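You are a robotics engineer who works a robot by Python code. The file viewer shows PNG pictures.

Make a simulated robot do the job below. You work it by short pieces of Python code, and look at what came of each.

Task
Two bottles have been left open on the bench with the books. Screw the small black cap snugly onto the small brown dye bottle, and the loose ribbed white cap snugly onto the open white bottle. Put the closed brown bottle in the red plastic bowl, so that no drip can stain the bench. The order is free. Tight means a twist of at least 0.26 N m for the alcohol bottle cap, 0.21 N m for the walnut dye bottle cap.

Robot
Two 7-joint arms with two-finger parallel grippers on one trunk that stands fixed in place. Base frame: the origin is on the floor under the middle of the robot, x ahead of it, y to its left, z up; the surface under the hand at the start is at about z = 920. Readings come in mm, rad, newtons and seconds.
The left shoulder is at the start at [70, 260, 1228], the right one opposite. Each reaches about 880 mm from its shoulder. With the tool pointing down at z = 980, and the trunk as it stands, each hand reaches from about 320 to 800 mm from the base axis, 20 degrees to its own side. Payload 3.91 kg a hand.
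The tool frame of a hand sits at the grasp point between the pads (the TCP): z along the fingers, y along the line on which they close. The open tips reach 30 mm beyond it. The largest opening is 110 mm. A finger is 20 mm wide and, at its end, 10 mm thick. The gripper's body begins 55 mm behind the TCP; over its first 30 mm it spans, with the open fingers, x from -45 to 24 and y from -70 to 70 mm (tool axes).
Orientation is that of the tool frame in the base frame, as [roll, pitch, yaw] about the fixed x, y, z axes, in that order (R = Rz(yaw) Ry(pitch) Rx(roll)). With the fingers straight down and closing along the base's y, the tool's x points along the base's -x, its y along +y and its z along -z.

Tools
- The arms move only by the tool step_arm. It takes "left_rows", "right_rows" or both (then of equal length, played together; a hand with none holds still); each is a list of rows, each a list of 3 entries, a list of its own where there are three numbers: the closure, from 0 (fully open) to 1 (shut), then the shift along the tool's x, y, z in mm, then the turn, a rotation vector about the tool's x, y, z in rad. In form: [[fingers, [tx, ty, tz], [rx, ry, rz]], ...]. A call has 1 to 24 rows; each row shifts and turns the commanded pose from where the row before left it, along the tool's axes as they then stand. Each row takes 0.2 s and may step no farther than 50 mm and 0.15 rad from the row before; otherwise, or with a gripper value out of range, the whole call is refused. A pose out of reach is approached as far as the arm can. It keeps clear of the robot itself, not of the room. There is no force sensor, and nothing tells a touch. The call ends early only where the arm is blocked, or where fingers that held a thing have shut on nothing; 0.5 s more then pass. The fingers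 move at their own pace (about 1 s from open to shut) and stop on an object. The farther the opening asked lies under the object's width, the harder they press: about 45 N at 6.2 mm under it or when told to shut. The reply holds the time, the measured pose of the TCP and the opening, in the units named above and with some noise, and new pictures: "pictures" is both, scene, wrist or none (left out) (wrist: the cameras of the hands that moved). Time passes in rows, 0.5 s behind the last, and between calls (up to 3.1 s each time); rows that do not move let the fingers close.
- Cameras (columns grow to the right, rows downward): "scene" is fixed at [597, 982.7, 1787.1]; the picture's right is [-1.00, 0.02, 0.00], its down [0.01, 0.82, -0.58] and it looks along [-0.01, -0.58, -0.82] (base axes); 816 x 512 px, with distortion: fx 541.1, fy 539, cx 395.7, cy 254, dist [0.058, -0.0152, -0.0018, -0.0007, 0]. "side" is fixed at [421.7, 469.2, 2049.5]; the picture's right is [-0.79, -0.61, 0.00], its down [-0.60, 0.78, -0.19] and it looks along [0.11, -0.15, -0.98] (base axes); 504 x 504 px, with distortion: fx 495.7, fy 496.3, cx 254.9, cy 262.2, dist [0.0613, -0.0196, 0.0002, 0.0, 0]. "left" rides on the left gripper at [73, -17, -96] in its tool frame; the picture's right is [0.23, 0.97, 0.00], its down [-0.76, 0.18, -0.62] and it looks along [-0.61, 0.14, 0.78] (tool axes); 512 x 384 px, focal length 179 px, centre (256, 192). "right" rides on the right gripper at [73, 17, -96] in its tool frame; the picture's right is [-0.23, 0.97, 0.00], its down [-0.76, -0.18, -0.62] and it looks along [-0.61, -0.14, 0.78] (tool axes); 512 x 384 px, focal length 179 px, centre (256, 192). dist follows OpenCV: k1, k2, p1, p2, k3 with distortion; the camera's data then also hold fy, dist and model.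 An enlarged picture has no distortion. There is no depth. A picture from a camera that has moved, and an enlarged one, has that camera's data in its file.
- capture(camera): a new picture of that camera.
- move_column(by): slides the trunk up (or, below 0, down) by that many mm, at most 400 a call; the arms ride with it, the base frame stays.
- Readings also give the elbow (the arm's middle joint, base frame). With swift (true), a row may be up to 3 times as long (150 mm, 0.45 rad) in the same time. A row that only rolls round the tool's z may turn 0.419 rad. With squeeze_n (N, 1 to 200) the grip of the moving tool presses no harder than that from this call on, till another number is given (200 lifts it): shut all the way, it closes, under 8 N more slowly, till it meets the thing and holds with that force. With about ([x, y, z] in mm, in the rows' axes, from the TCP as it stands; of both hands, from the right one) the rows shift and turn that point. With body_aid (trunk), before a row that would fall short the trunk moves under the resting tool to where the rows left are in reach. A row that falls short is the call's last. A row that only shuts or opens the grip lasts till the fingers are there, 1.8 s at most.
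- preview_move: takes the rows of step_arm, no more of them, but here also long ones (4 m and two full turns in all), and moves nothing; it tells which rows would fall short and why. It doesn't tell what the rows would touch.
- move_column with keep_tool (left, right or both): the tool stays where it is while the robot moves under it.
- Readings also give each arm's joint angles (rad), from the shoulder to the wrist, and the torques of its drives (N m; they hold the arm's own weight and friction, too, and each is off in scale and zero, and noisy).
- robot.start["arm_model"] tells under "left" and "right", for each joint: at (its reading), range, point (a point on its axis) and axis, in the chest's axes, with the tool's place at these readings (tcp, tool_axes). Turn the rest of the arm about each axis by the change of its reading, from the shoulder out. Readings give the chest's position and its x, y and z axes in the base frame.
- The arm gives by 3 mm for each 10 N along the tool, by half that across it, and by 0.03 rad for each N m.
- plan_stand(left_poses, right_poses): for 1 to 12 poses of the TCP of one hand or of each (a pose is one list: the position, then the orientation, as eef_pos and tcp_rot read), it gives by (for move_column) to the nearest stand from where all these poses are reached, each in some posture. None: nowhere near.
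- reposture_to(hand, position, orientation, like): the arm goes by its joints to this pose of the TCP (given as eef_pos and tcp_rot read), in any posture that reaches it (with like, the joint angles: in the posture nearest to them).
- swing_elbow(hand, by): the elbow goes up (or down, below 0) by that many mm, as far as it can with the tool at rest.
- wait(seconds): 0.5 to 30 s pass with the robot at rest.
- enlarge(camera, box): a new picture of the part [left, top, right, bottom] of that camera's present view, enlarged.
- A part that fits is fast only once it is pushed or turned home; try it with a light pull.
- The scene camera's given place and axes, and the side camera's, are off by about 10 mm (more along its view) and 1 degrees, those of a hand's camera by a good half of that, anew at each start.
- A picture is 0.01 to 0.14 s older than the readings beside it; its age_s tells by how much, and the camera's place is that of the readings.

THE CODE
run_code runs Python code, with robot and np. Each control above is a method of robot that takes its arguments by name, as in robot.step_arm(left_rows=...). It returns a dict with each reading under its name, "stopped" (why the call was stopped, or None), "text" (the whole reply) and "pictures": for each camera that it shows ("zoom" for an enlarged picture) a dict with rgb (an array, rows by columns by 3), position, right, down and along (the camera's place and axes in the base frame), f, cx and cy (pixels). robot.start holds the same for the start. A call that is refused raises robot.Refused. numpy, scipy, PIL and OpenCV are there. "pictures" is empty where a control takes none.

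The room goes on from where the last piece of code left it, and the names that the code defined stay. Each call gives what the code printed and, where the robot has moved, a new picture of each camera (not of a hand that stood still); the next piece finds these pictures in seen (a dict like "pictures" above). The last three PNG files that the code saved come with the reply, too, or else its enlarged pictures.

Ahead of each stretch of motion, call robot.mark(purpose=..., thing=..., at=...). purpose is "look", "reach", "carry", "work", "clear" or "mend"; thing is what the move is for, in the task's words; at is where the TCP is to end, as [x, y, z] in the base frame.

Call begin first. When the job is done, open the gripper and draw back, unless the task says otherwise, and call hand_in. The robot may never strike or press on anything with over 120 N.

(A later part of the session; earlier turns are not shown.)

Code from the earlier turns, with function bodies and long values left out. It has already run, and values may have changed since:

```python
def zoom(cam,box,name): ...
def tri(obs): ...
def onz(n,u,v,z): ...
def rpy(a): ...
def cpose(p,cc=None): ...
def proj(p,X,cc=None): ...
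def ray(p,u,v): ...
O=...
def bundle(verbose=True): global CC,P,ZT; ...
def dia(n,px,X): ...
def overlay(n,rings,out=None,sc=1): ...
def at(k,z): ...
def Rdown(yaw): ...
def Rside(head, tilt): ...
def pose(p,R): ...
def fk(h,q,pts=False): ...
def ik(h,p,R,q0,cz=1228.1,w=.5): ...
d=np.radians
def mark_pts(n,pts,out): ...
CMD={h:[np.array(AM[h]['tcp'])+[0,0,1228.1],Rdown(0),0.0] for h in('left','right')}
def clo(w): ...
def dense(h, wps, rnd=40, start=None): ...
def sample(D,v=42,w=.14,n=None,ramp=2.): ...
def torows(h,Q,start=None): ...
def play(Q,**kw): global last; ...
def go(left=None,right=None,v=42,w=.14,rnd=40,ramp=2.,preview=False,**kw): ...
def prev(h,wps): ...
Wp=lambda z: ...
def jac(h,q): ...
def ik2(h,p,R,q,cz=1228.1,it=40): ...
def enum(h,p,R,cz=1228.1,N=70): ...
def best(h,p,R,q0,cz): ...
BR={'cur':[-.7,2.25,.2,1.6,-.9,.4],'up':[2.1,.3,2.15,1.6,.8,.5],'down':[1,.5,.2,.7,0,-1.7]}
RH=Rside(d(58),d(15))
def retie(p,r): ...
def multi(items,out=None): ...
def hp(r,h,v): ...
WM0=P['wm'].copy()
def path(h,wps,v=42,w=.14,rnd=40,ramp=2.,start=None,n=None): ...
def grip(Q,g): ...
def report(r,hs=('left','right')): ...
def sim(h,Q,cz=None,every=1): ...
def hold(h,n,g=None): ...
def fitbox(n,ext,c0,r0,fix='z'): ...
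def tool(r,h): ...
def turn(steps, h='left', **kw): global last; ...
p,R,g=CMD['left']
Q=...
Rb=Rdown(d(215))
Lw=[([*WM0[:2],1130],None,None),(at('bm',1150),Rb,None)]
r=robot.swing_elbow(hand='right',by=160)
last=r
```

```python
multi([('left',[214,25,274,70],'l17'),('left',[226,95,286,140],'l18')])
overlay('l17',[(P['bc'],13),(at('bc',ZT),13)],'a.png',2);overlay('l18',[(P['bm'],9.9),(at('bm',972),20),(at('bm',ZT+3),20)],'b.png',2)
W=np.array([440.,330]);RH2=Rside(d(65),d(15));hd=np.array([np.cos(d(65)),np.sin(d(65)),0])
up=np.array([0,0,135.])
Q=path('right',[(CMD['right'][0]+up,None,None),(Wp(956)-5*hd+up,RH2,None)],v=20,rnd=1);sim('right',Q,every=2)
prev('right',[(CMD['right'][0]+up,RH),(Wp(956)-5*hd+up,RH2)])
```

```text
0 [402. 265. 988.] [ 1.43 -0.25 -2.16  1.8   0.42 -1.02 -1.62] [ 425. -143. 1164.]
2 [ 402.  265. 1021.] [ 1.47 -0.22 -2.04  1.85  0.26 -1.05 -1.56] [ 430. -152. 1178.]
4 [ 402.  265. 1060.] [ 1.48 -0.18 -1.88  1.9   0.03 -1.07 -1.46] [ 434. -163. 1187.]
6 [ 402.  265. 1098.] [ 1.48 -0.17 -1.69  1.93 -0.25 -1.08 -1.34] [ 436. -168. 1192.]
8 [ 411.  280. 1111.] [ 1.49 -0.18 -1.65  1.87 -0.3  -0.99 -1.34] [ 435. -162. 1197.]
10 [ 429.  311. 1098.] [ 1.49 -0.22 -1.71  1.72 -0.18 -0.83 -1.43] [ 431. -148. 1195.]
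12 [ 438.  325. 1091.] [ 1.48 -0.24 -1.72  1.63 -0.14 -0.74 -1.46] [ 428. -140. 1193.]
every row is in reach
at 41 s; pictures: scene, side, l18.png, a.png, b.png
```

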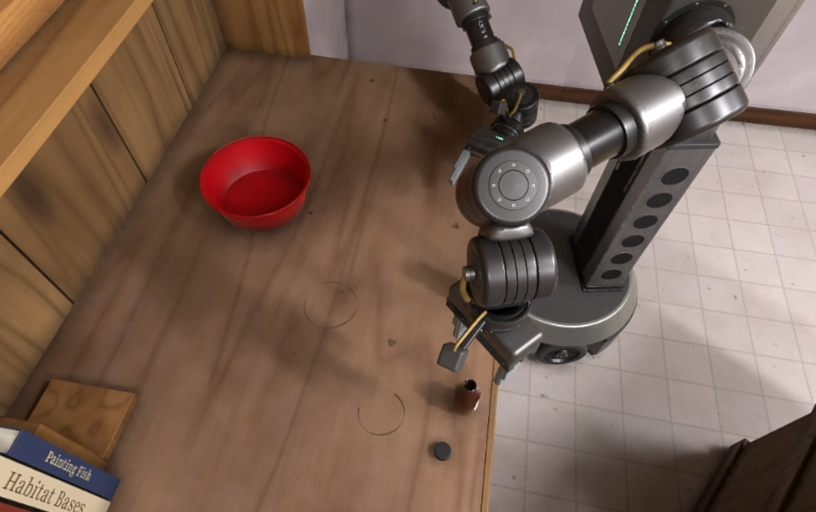

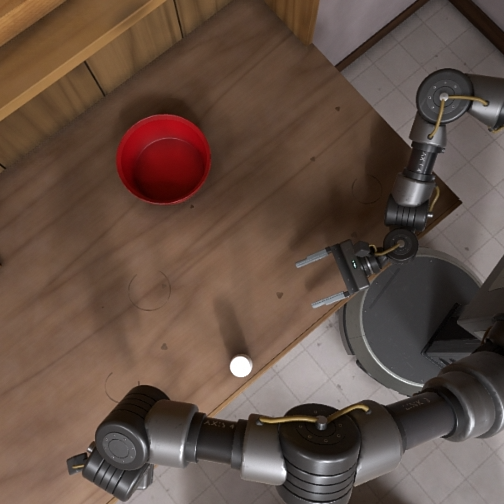

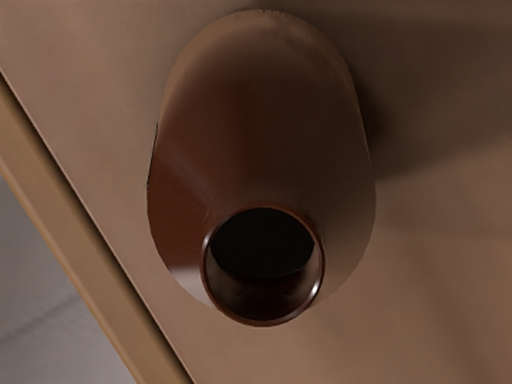

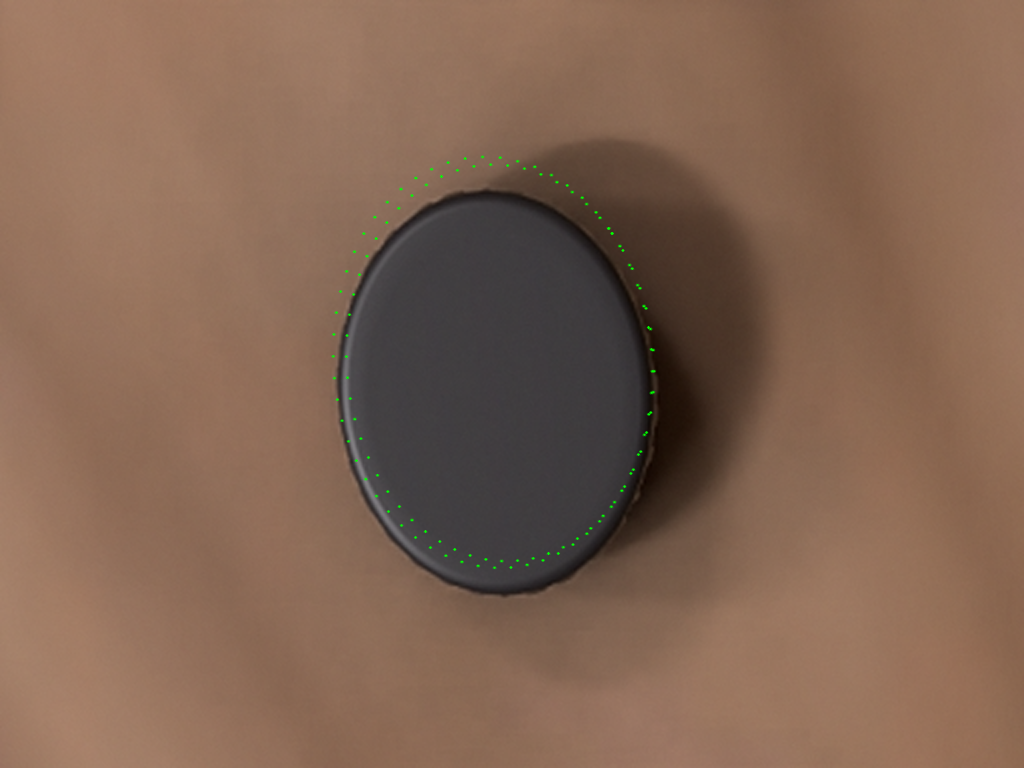

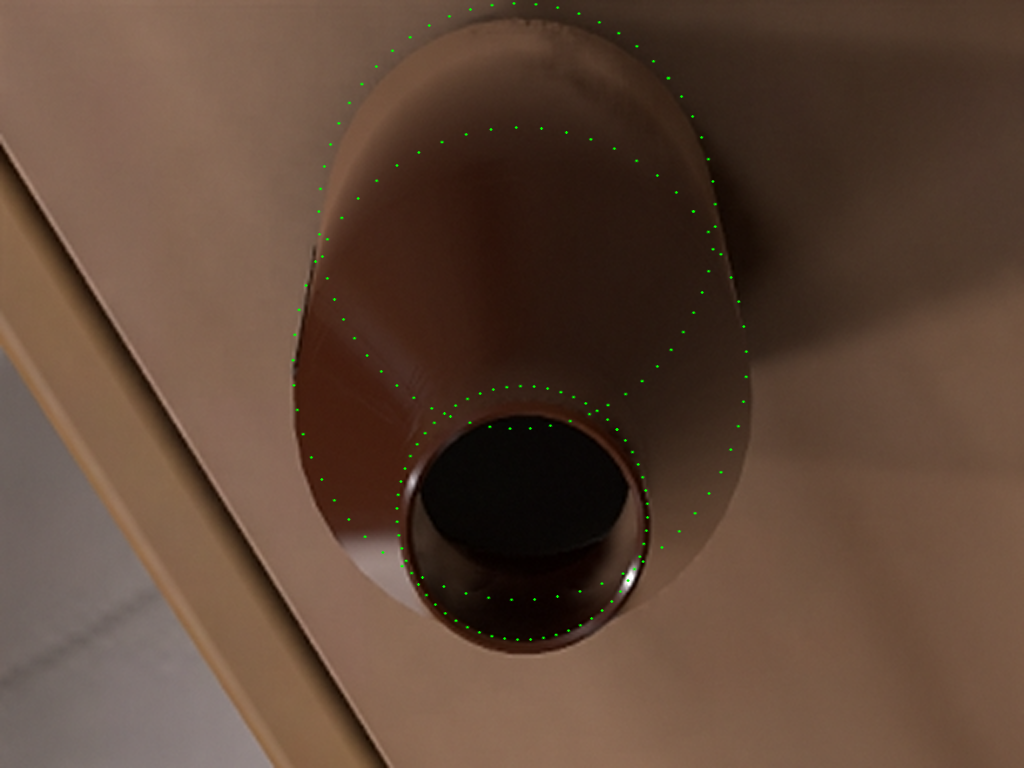

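```python
O['bm'].append(('l18',262.5,265));O['bc'].append(('l17',247,196))
O['t_1']+=[('l8',405,138),('l11',382.5,103),('l12',397,135)]
bundle()
r=robot.move_column(by=-135,keep_tool='right');last=r;print(r['text'])
CZ=1228.1-135;CMD['left'][0]=CMD['left'][0]-[0,0,135];report(r)
multi([('left',[206,115,316,213],'l19')])
overlay('l19',[(P['bm'],9.9),(at('bm',972),20),(at('bm',ZT+3),20)],'b.png',2);
```

```text
cost 21.172063936457565 ZT 919.6808978074275 0.7339670150073117
{'scene': array([ 0.647,  2.281, -6.902, -0.019,  0.014,  0.009]), 'side': array([  4.636,   3.632, -13.136,  -0.007,  -0.001,  -0.003]), 'left': array([ -1.299,  -0.687, -10.355,  -0.007,  -0.   ,   0.003]), 'right': array([ 0.322,  4.533, 10.524, -0.005,  0.01 , -0.004])}
wm [ 422.588  509.84  1070.691] [0.424 0.403 0.932]
wc [427.45  378.279 952.566] [0.401 0.394 0.67 ]
bm [ 471.066  699.758 1009.112] [0.395 0.423 0.77 ]
bc [512.032 773.122 931.719] [0.464 0.503 1.144]
[('t_6', 'l3', array([-0.6, -0.8])), ('t_7', 'l2', array([ 0.8, -0.1])), ('t_7', 'l3', array([-0.8,  0.3])), ('K', 'sg2', array([-0.2, -1.3])), ('K', 'dg', array([ 0.3, -1.5]))]
time_s: 43.2
left_eef_pos: [473.4, 700.9, 1016.0]
left_tcp_rot: [3.141, 0.002, 0.606]
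left_gripper_width: 70.1
left_joint angles: [-0.747, 2.367, 0.035, 0.909, -1.213, 0.963, -1.1]
left_joint torques: [20.79, 13.24, 1.76, -4.5, -0.1, -0.32, -0.09]
left_elbow: [277.5, 524.5, 1272.4]
right_eef_pos: [401.6, 265.4, 983.9]
right_tcp_rot: [3.131, -1.31, 1.027]
right_gripper_width: 84.9
right_joint angles: [1.484, -0.169, -1.6, 1.941, -0.41, -1.073, -1.264]
right_joint torques: [13.49, -1.92, 6.55, 0.75, 1.94, -0.44, 0.04]
right_elbow: [434.7, -166.6, 1061.7]
trunk travel left (down, up): [-603.0, 337.0]
chest position: [1.0, 0.6, 1092.9]
chest axes: [[1.0, 0.0, 0.0], [0.0, 1.0, -0.0003], [0.0, 0.0003, 1.0]]
t 43.2 stopped None chest [1.0, 0.6, 1092.9]
left [ 472.7  699.3 1016. ] err [ 1.2 -1.   1. ] [-0.001 -0.002 -0.006] eef err [1.8 0.7 1. ] w 70.1
   q [-0.747, 2.367, 0.035, 0.909, -1.213, 0.963, -1.1] tq [20.79, 13.24, 1.76, -4.5, -0.1, -0.32, -0.09] elb [277.5, 524.5, 1272.4]
right [401.2 264.9 983.5] err [-0.5  0.3  0.5] [ 0.001 -0.004  0.004] eef err [-0.2  0.7  0.9] w 84.9
   q [1.484, -0.169, -1.6, 1.941, -0.41, -1.073, -1.264] tq [13.49, -1.92, 6.55, 0.75, 1.94, -0.44, 0.04] elb [434.7, -166.6, 1061.7]
at 43 s; pictures: scene, left, side, l19.png, b.png
```

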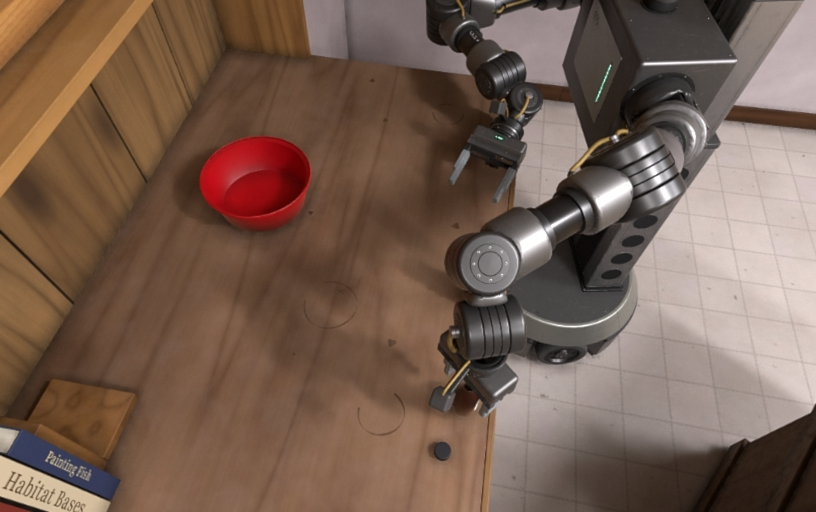

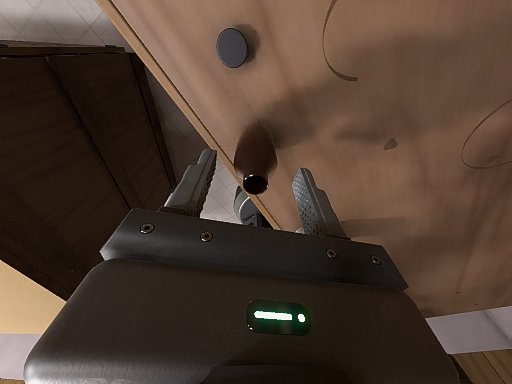

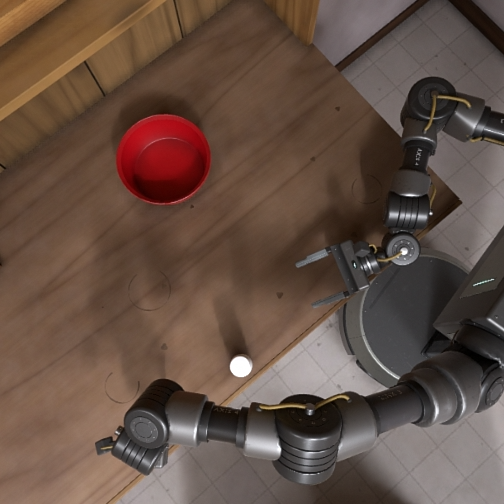

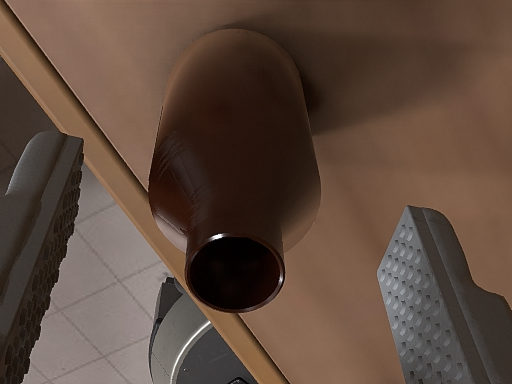

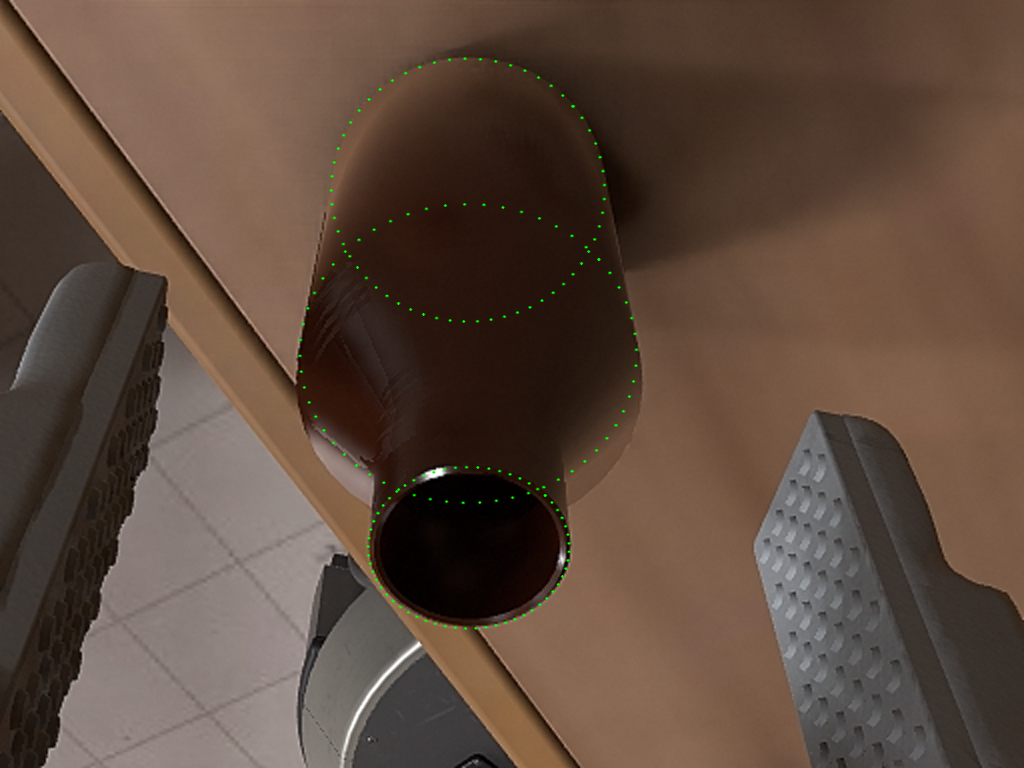

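```python
multi([('left',[196,18,272,75],'l20')]);overlay('l20',[(P['bc'],13)],'a.png',2)
CMD['left'][0]=np.array([472.4,699.6,1015.7])
r=play({'left':grip(path('left',[(at('bm',977),None,clo(56))],v=20),1)},squeeze_n=25)
multi([('left',[196,125,326,240],'l21')])
Rb2=Rdown(d(245))
Lw=[(at('bm',1025),None,1),([545,510,1025],Rdown(d(230)),1),(Wp(1025),Rb2,1),(Wp(977.2),None,1)]
Q=go(left=Lw,v=28,ramp=4,rnd=70,preview=True)
```

```text
t 45.7 stopped None chest [1.2, 0.7, 1093.0]
left [471.3 700.2 976.1] err [ 0.3  0.4 -0.9] [-0.004  0.002 -0.004] eef err [1.3 2.  0.2] w 38.6
   q [-0.768, 2.3, 0.105, 0.983, -1.166, 0.853, -1.03] tq [20.69, 14.41, 1.98, -4.56, 0.02, -0.11, -0.09] elb [270.6, 540.3, 1254.6]
rows 22
every row is in reach
at 46 s; pictures: scene, left, side, l20.png, a.png, l21.png
```

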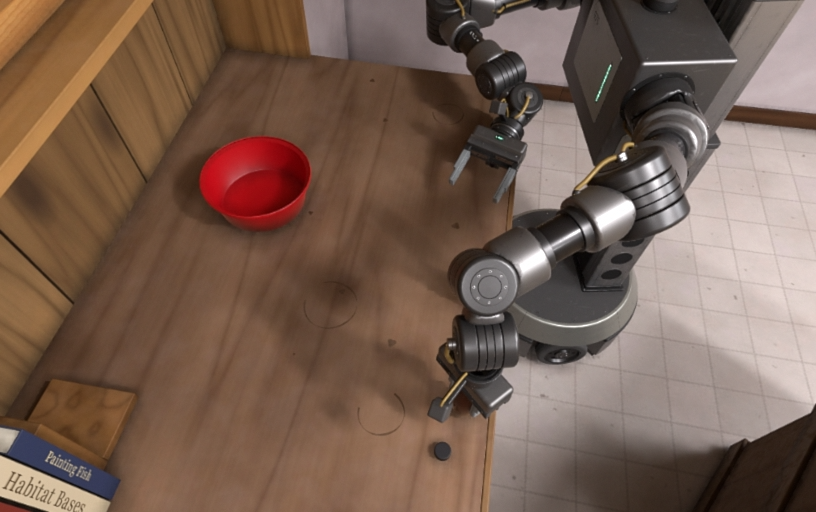

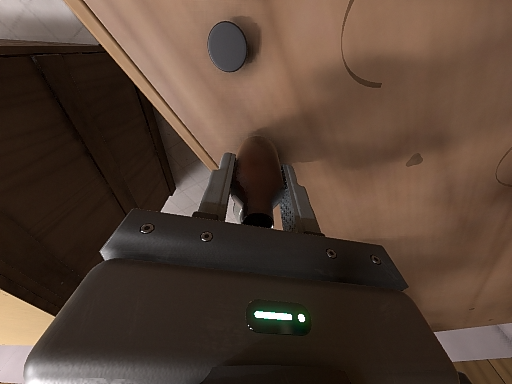

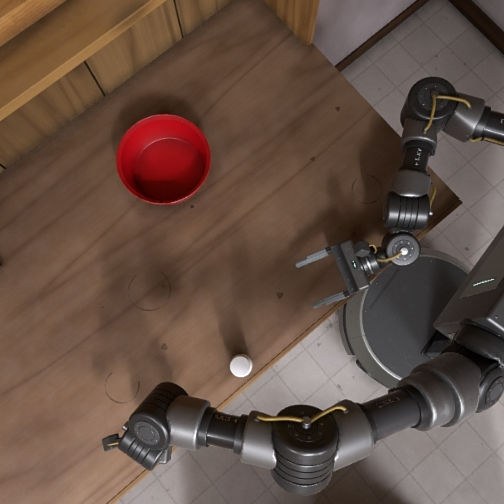

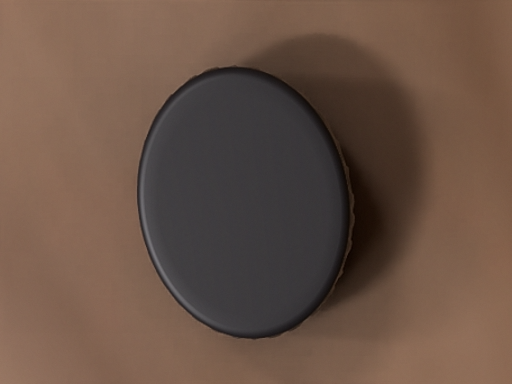

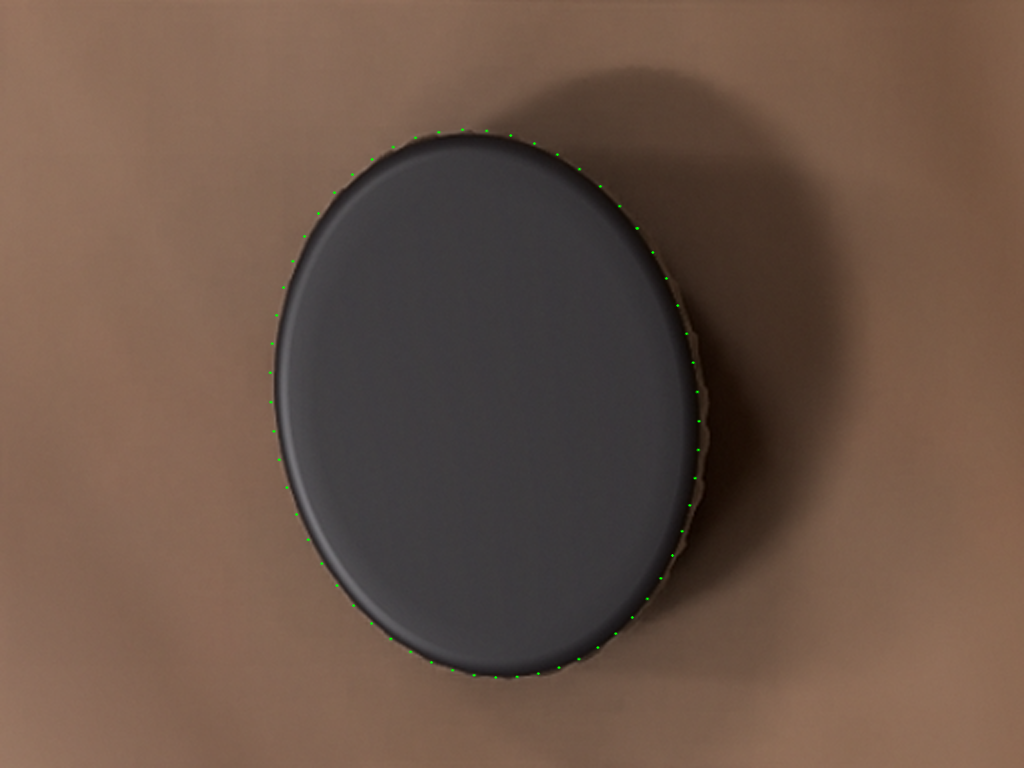

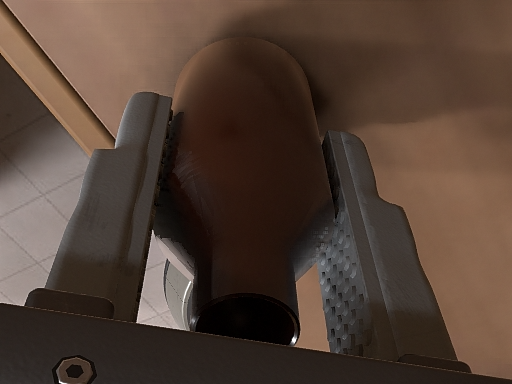

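```python
robot.mark(purpose='carry',thing='small brown dye bottle',at=Wp(977).tolist())
r=play(Q)
multi([('left',[196,125,326,240],'l22'),('right',[170,60,370,210],'r22'),('scene',[415,160,505,250],'s22')])
rings=[(Wp(1009),9.9),(Wp(972),19.8),(Wp(ZT+3),19.8)]
overlay('r22',rings,'a.png',2);overlay('s22',rings,'b.png');overlay('l22',rings,'c.png');
```

```text
t 50.8 stopped None chest [-0.0, 0.2, 1093.3]
left [439.1 330.3 977.6] err [-0.9  0.3  0.4] [-0.     0.     0.001] eef err [-1.3  0.9 -0.3] w 38.6
   q [-0.696, 2.395, 0.819, 2.138, -1.168, 0.461, 0.812] tq [20.32, 6.5, 4.31, -2.91, -0.16, -0.12, -0.1] elb [274.8, 499.7, 1307.4]
at 51 s; pictures: scene, left, side, a.png, b.png, c.png
```

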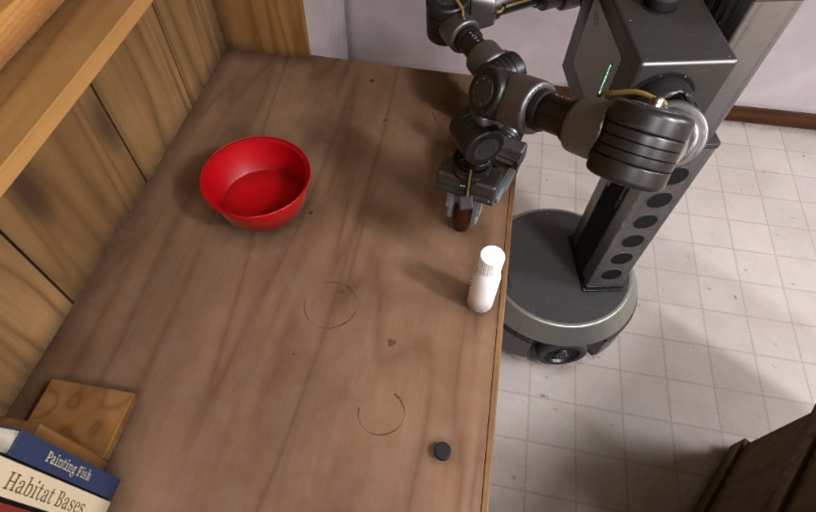

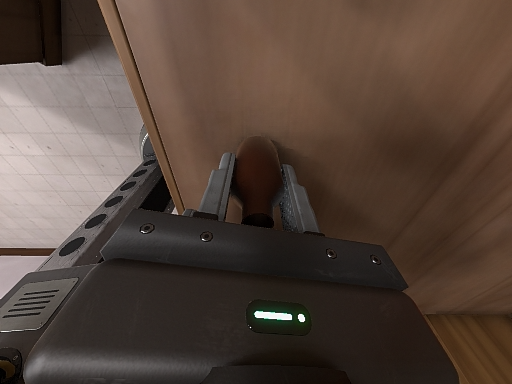

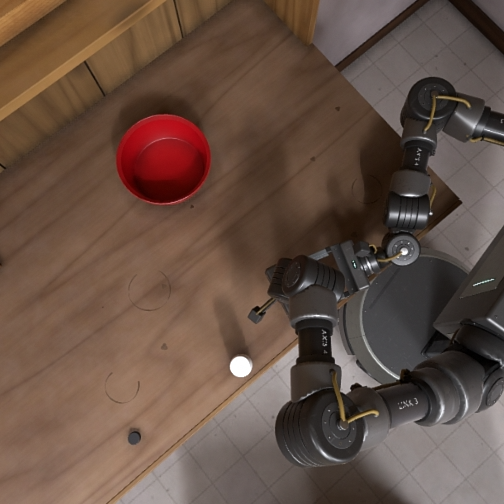

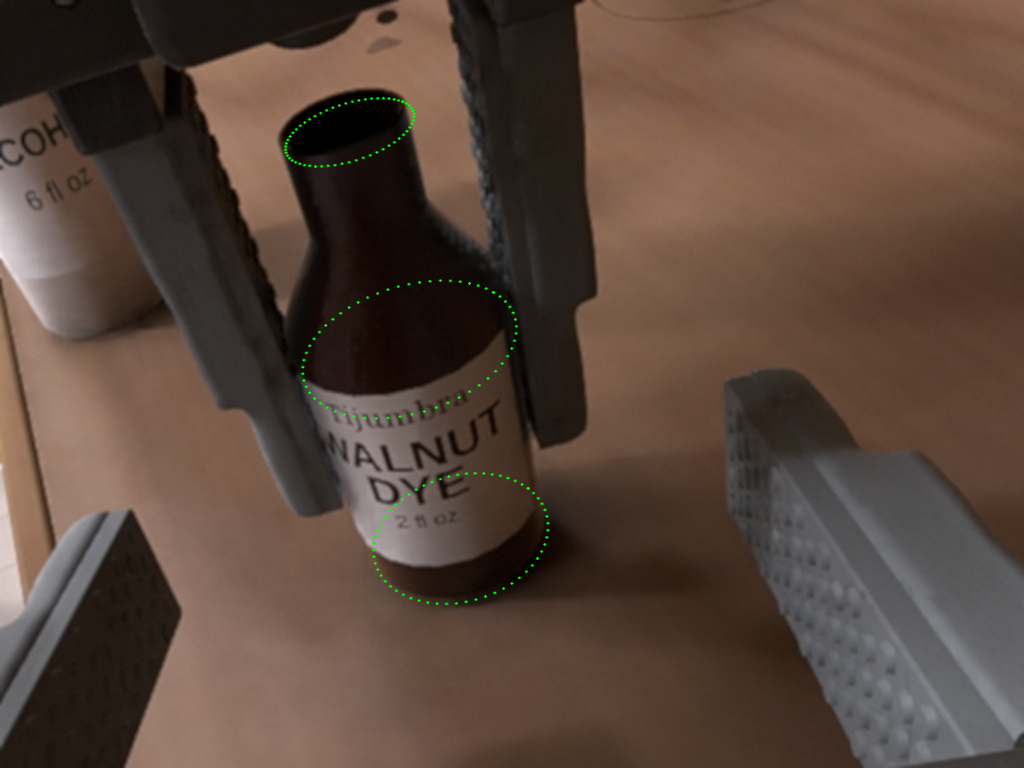

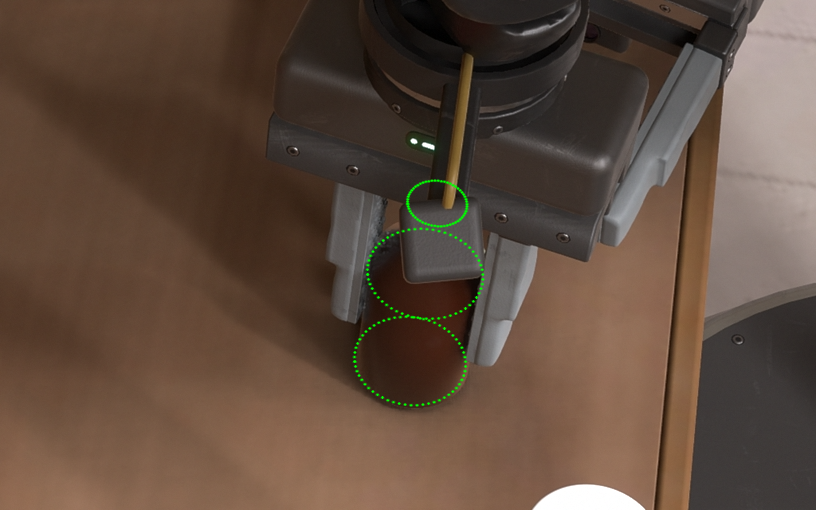

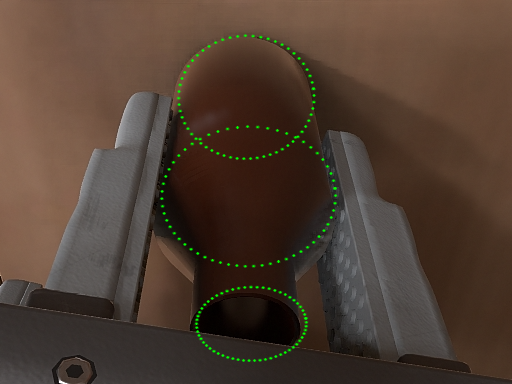

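```python
W=np.array([439.2,330.5])
robot.mark(purpose='clear',thing='small brown dye bottle',at=Wp(1058).tolist())
r=play({'left':hold('left',1,clo(58))})
pr=Wp(957)-6*hd
robot.mark(purpose='reach',thing='small brown dye bottle',at=pr.tolist())
QL=path('left',[(Wp(1058),None,None)],n=5);QL=QL+[QL[-1]]*4
QR=grip(hold('right',3)+path('right',[(pr,RH2,clo(58))],n=5),1)
r=play({'left':QL,'right':QR},squeeze_n=35)
multi([('left',[216,115,296,175],'l23'),('right',[140,40,340,190],'r23'),('scene',[415,160,505,250],'s23')])
rings=[(Wp(1009),9.9),(Wp(975),19.8),(Wp(ZT+3),19.8)]
overlay('r23',rings,'a.png',2);overlay('s23',rings,'b.png');overlay('l23',rings,'c.png',2);
```

```text
t 51.3 stopped None chest [-0.0, 0.2, 1093.3]
left [439.5 330.9 977.4] err [-0.5  0.9  0.2] [0.    0.001 0.002] eef err [-1.1  1.1 -0.3] w 57.6
   q [-0.696, 2.395, 0.817, 2.136, -1.168, 0.461, 0.81] tq [19.38, 6.66, 4.43, -2.74, -0.06, -0.24, -0.03] elb [274.8, 499.7, 1307.4]
t 55.3 stopped None chest [-0.1, 0.2, 1093.4]
left [ 439.   331.9 1057.7] err [-0.2  1.4 -0.3] [-0.     0.001  0.002] eef err [ 0.7  1.6 -0.2] w 57.6
   q [-0.541, 2.438, 0.841, 2.033, -1.276, 0.665, 0.71] tq [18.72, 6.82, 4.16, -3.6, -0.11, -0.24, -0.08] elb [244.8, 484.9, 1344.6]
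right [437.3 324.6 957. ] err [ 0.7 -0.5 -0. ] [ 0.001 -0.001 -0.001] eef err [0.9 0.3 0.1] w 38.7
   q [1.482, -0.241, -1.717, 1.641, -0.15, -0.747, -1.457] tq [14.98, -1.54, 7.07, 0.59, 1.93, -0.15, 0.08] elb [430.7, -139.1, 1057.8]
at 55 s; pictures: scene, right, left, side, a.png, b.png, c.png
```

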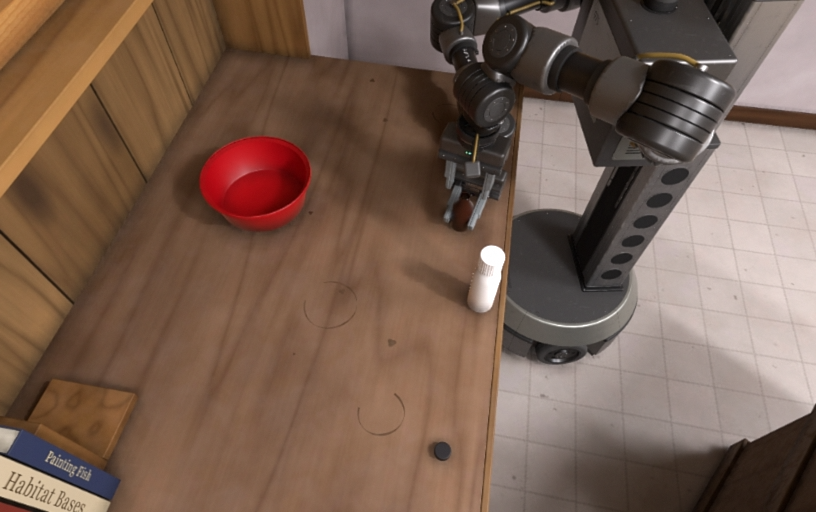

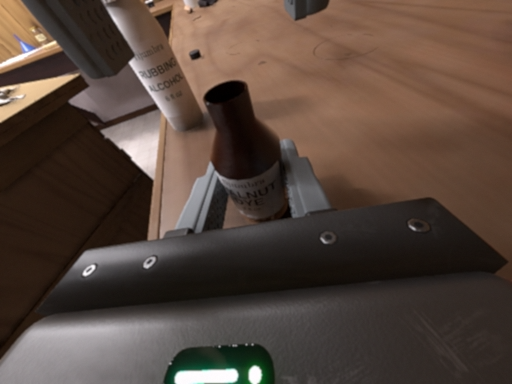

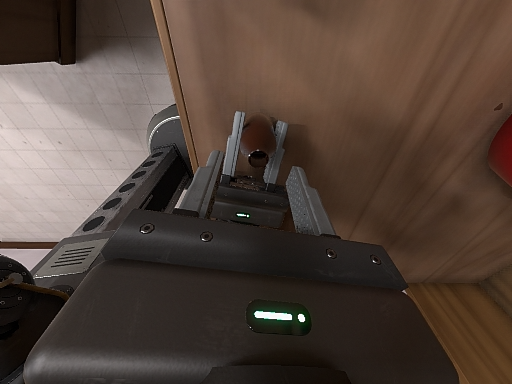

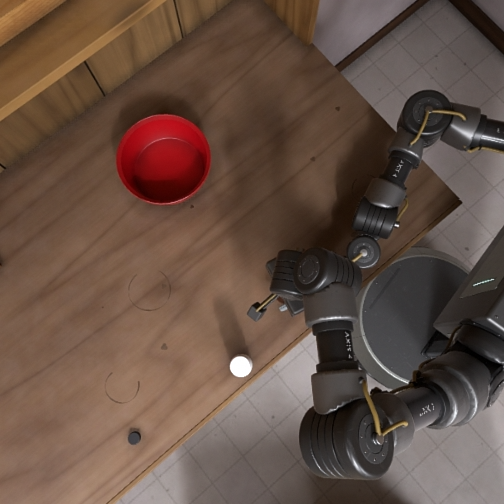

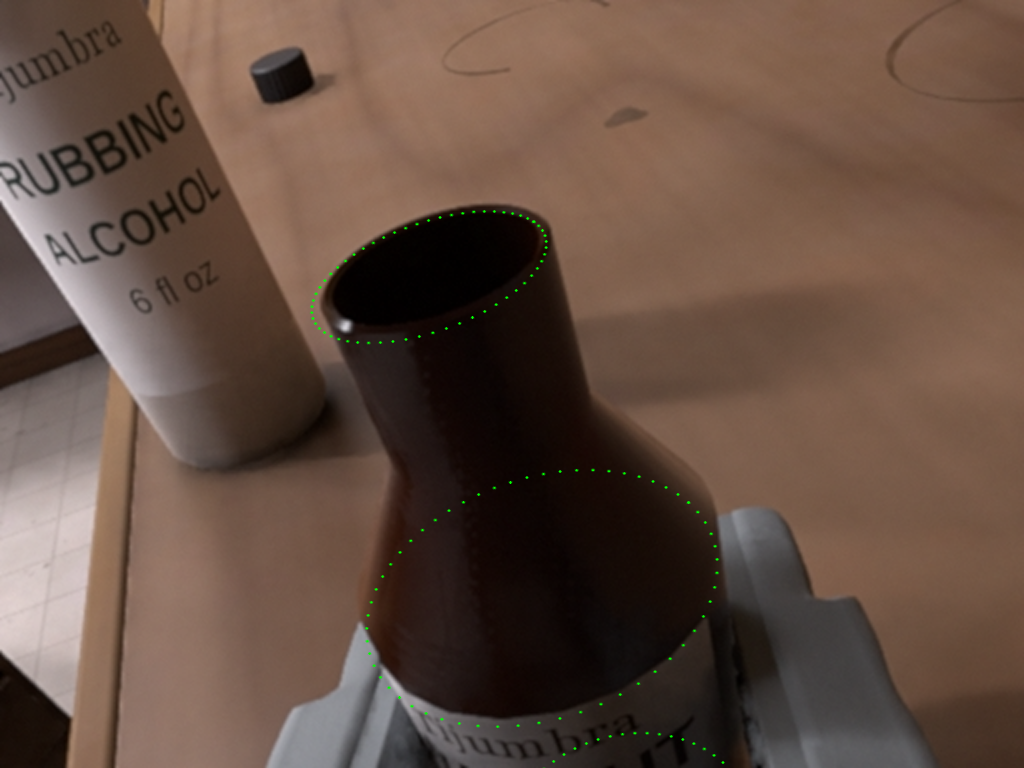

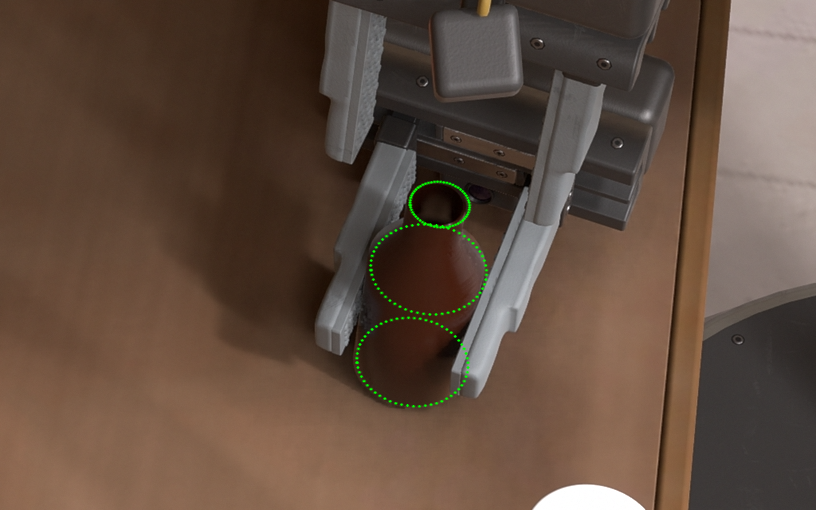

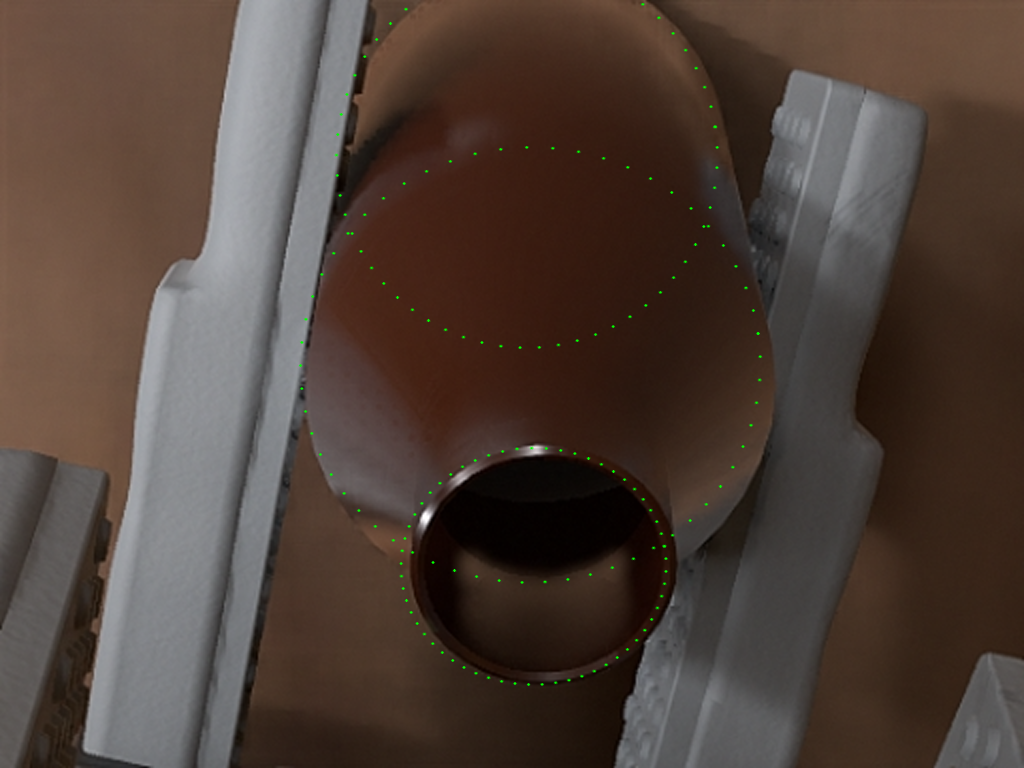

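```python
M=fitbox('l23',[205.5,222,338.5,341],Wp(1009),9.9)
Rc=Rdown(d(5))
Lw=[([550,510,1040],Rdown(d(297)),clo(54)),(at('bc',990),Rc,clo(50)),(at('bc',972),Rc,clo(50))]
Q=go(left=Lw,rnd=70,preview=True)
prev('left',[(w[0],w[1]) for w in Lw]+[(at('bc',951),Rc)])
robot.mark(purpose='reach',thing='small black cap',at=at('bc',952))
r=play(Q,squeeze_n=22)
multi([('left',[206,125,316,205],'l24'),('scene',[405,415,485,475],'s24'),('right',[175,35,215,65],'r24')])
rings=[(P['bc'],12.9),(at('bc',ZT),12.9)]
overlay('l24',rings,'a.png',2);
```

```text
l23 c [ 440.012  330.605 1009.   ] r 9.93 res [-0.047  0.05   0.047 -0.054] in tool [-0.693  1.467 48.743]
rows 18
every row is in reach
every row is in reach
t 59.4 stopped None chest [-0.1, 0.4, 1093.8]
left [511.4 774.6 970.5] err [-0.6  1.5 -1.5] [-0.002  0.003  0.001] eef err [-0.4  2.2 -1.8] w 51.7
   q [-1.15, 2.353, -0.262, 0.429, -0.321, 1.431, 2.091] tq [24.08, 8.05, -0.31, -5.66, -0.1, -0.26, -0.05] elb [321.4, 535.8, 1173.5]
at 59 s; pictures: scene, left, side, s24.png, r24.png, a.png
```

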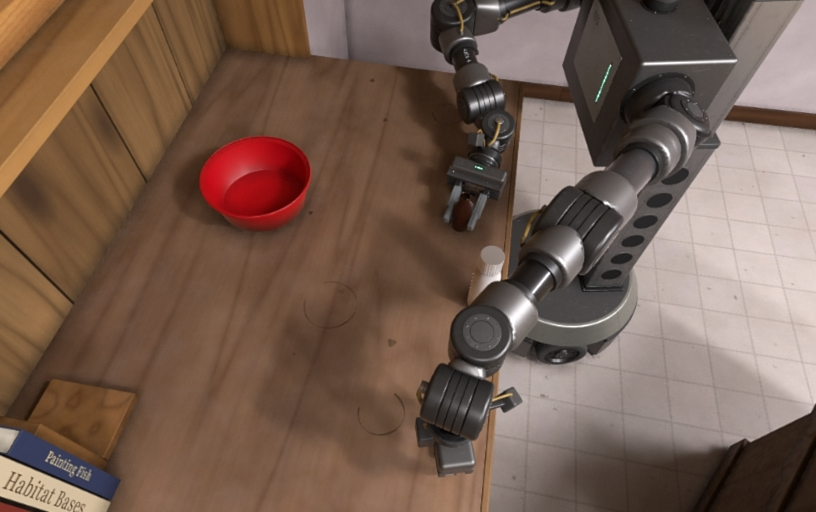

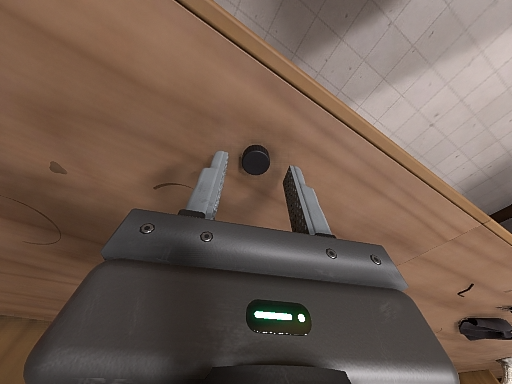

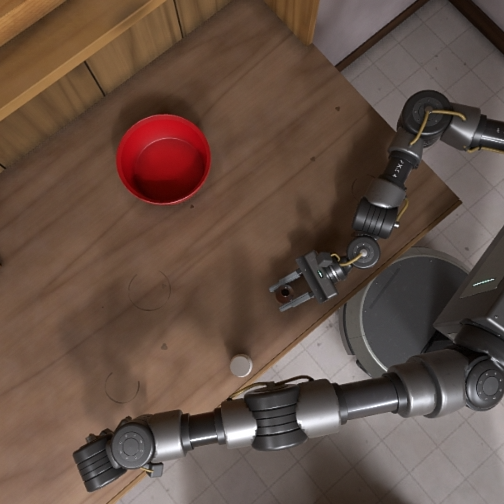

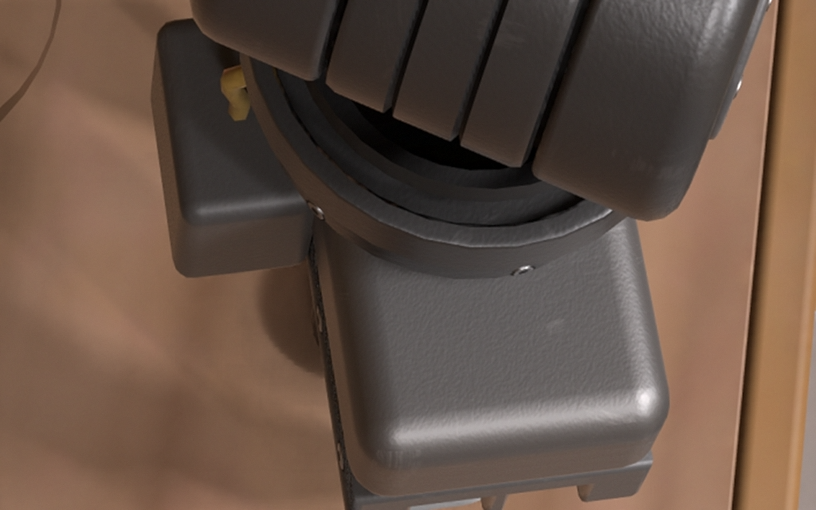

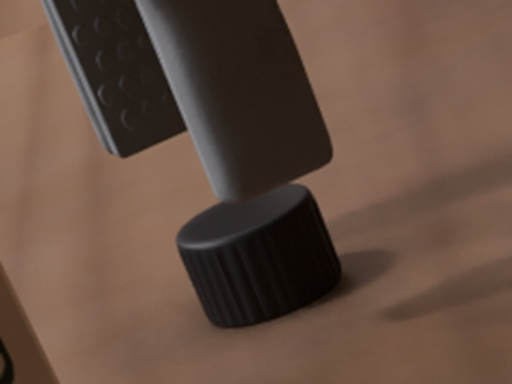

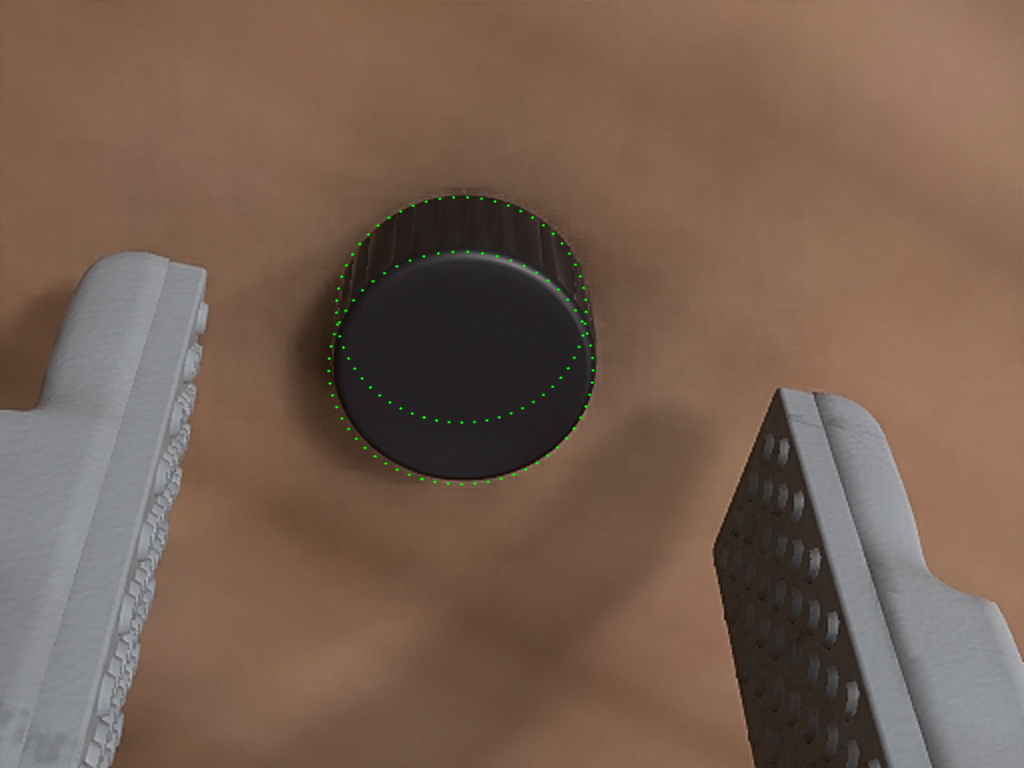

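```python
C=np.array([512.3,772.1,952.7])
Q=grip(path('left',[(C,None,clo(42))],v=10,ramp=1.5),1)
print(robot.preview_move(left_rows=torows('left',Q))['text'])
r=play({'left':Q},squeeze_n=22)
multi([('left',[216,135,306,203],'l25'),('right',[175,35,215,65],'r25')])
overlay('l25',[(hp(r,'left',[0,0,19.8]),12.7),(hp(r,'left',[0,0,31.8]),12.7)],'a.png',2);
```

```text
every row is in reach
t 61.9 stopped None chest [-0.1, 0.3, 1093.8]
left [512.2 772.6 951.2] err [-0.1  0.5 -1.5] [-0.004  0.002  0.   ] eef err [-0.4  1.9 -0.6] w 25.1
   q [-1.159, 2.349, -0.232, 0.475, -0.339, 1.375, 2.08] tq [23.88, 8.6, -0.52, -5.46, -0.06, -0.19, -0.06] elb [321.6, 536.6, 1171.7]
at 62 s; pictures: scene, left, side, l25.png, r25.png, a.png
```

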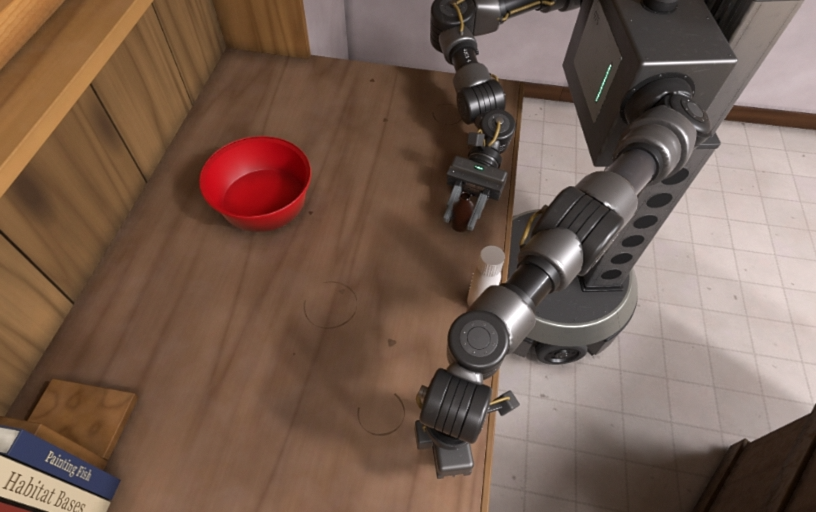

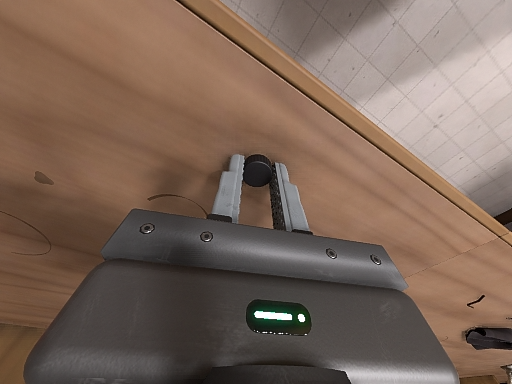

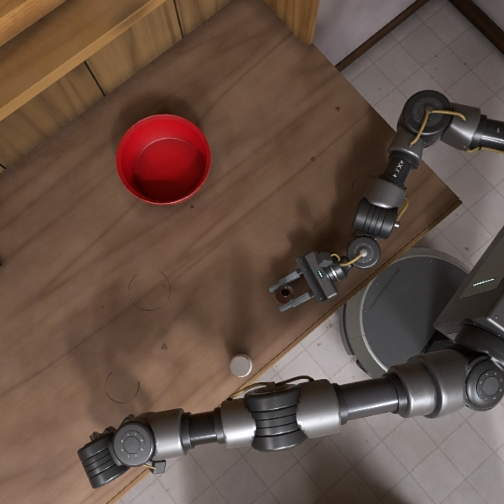

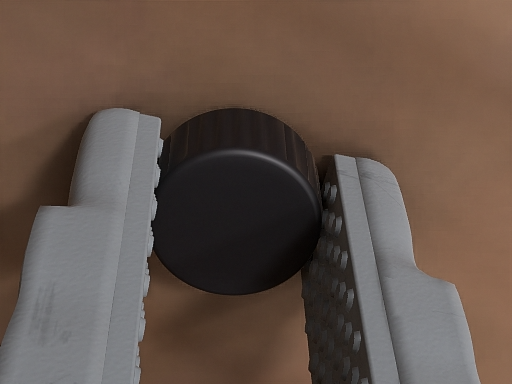

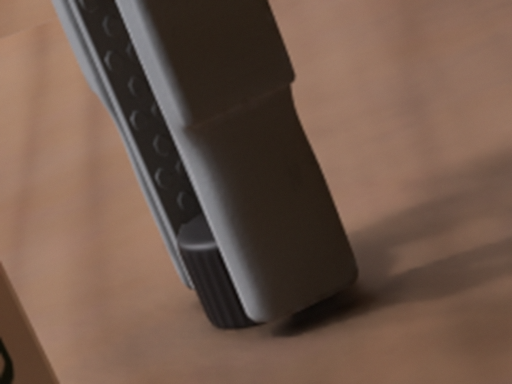

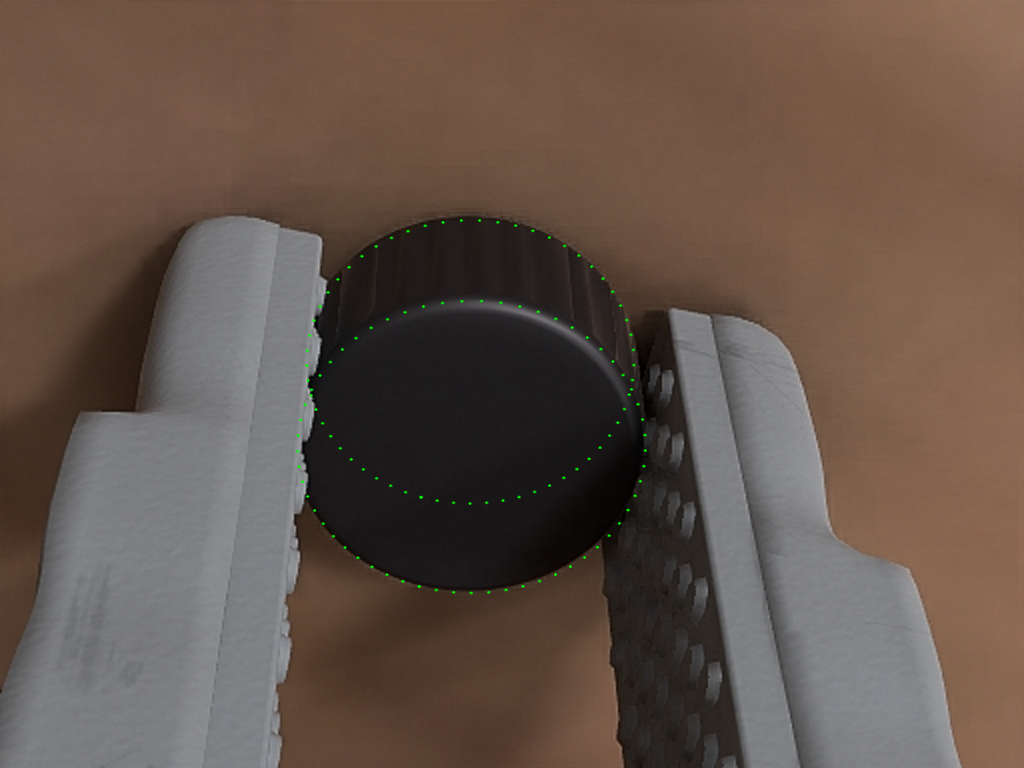

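```python
W=np.array([440.3,329.9])
Lw=[([*C[:2],985],None,1),([555,510,1050],None,1),(Wp(1066),None,1),(Wp(1047),None,1)]
Q=go(left=Lw,rnd=60,preview=True)
robot.mark(purpose='carry',thing='small black cap',at=Wp(1033).tolist())
r=play(Q)
multi([('left',[216,120,306,188],'l26'),('right',[160,30,290,128],'r26'),('scene',[430,160,500,230],'s26')])
rings=[(M,9.9),(M-[0,0,13],9.9),(hp(r,'left',[0,0,19.8]),12.7),(hp(r,'left',[0,0,31.8]),12.7)]
overlay('l26',rings,'a.png',2);overlay('r26',rings,'b.png',2);overlay('s26',rings,'c.png');
```

```text
rows 15
every row is in reach
t 65.4 stopped None chest [-0.0, 0.5, 1093.2]
left [ 438.8  330.7 1045.9] err [-1.5  0.8 -1.1] [ 0.    -0.     0.002] eef err [-0.3  1.7 -2. ] w 25.1
   q [-0.517, 2.461, 0.757, 2.061, -1.18, 0.648, 2.84] tq [17.98, 6.9, 4.09, -3.28, 0.0, -0.28, -0.02] elb [242.1, 482.6, 1350.8]
at 65 s; pictures: scene, left, side, a.png, b.png, c.png
```

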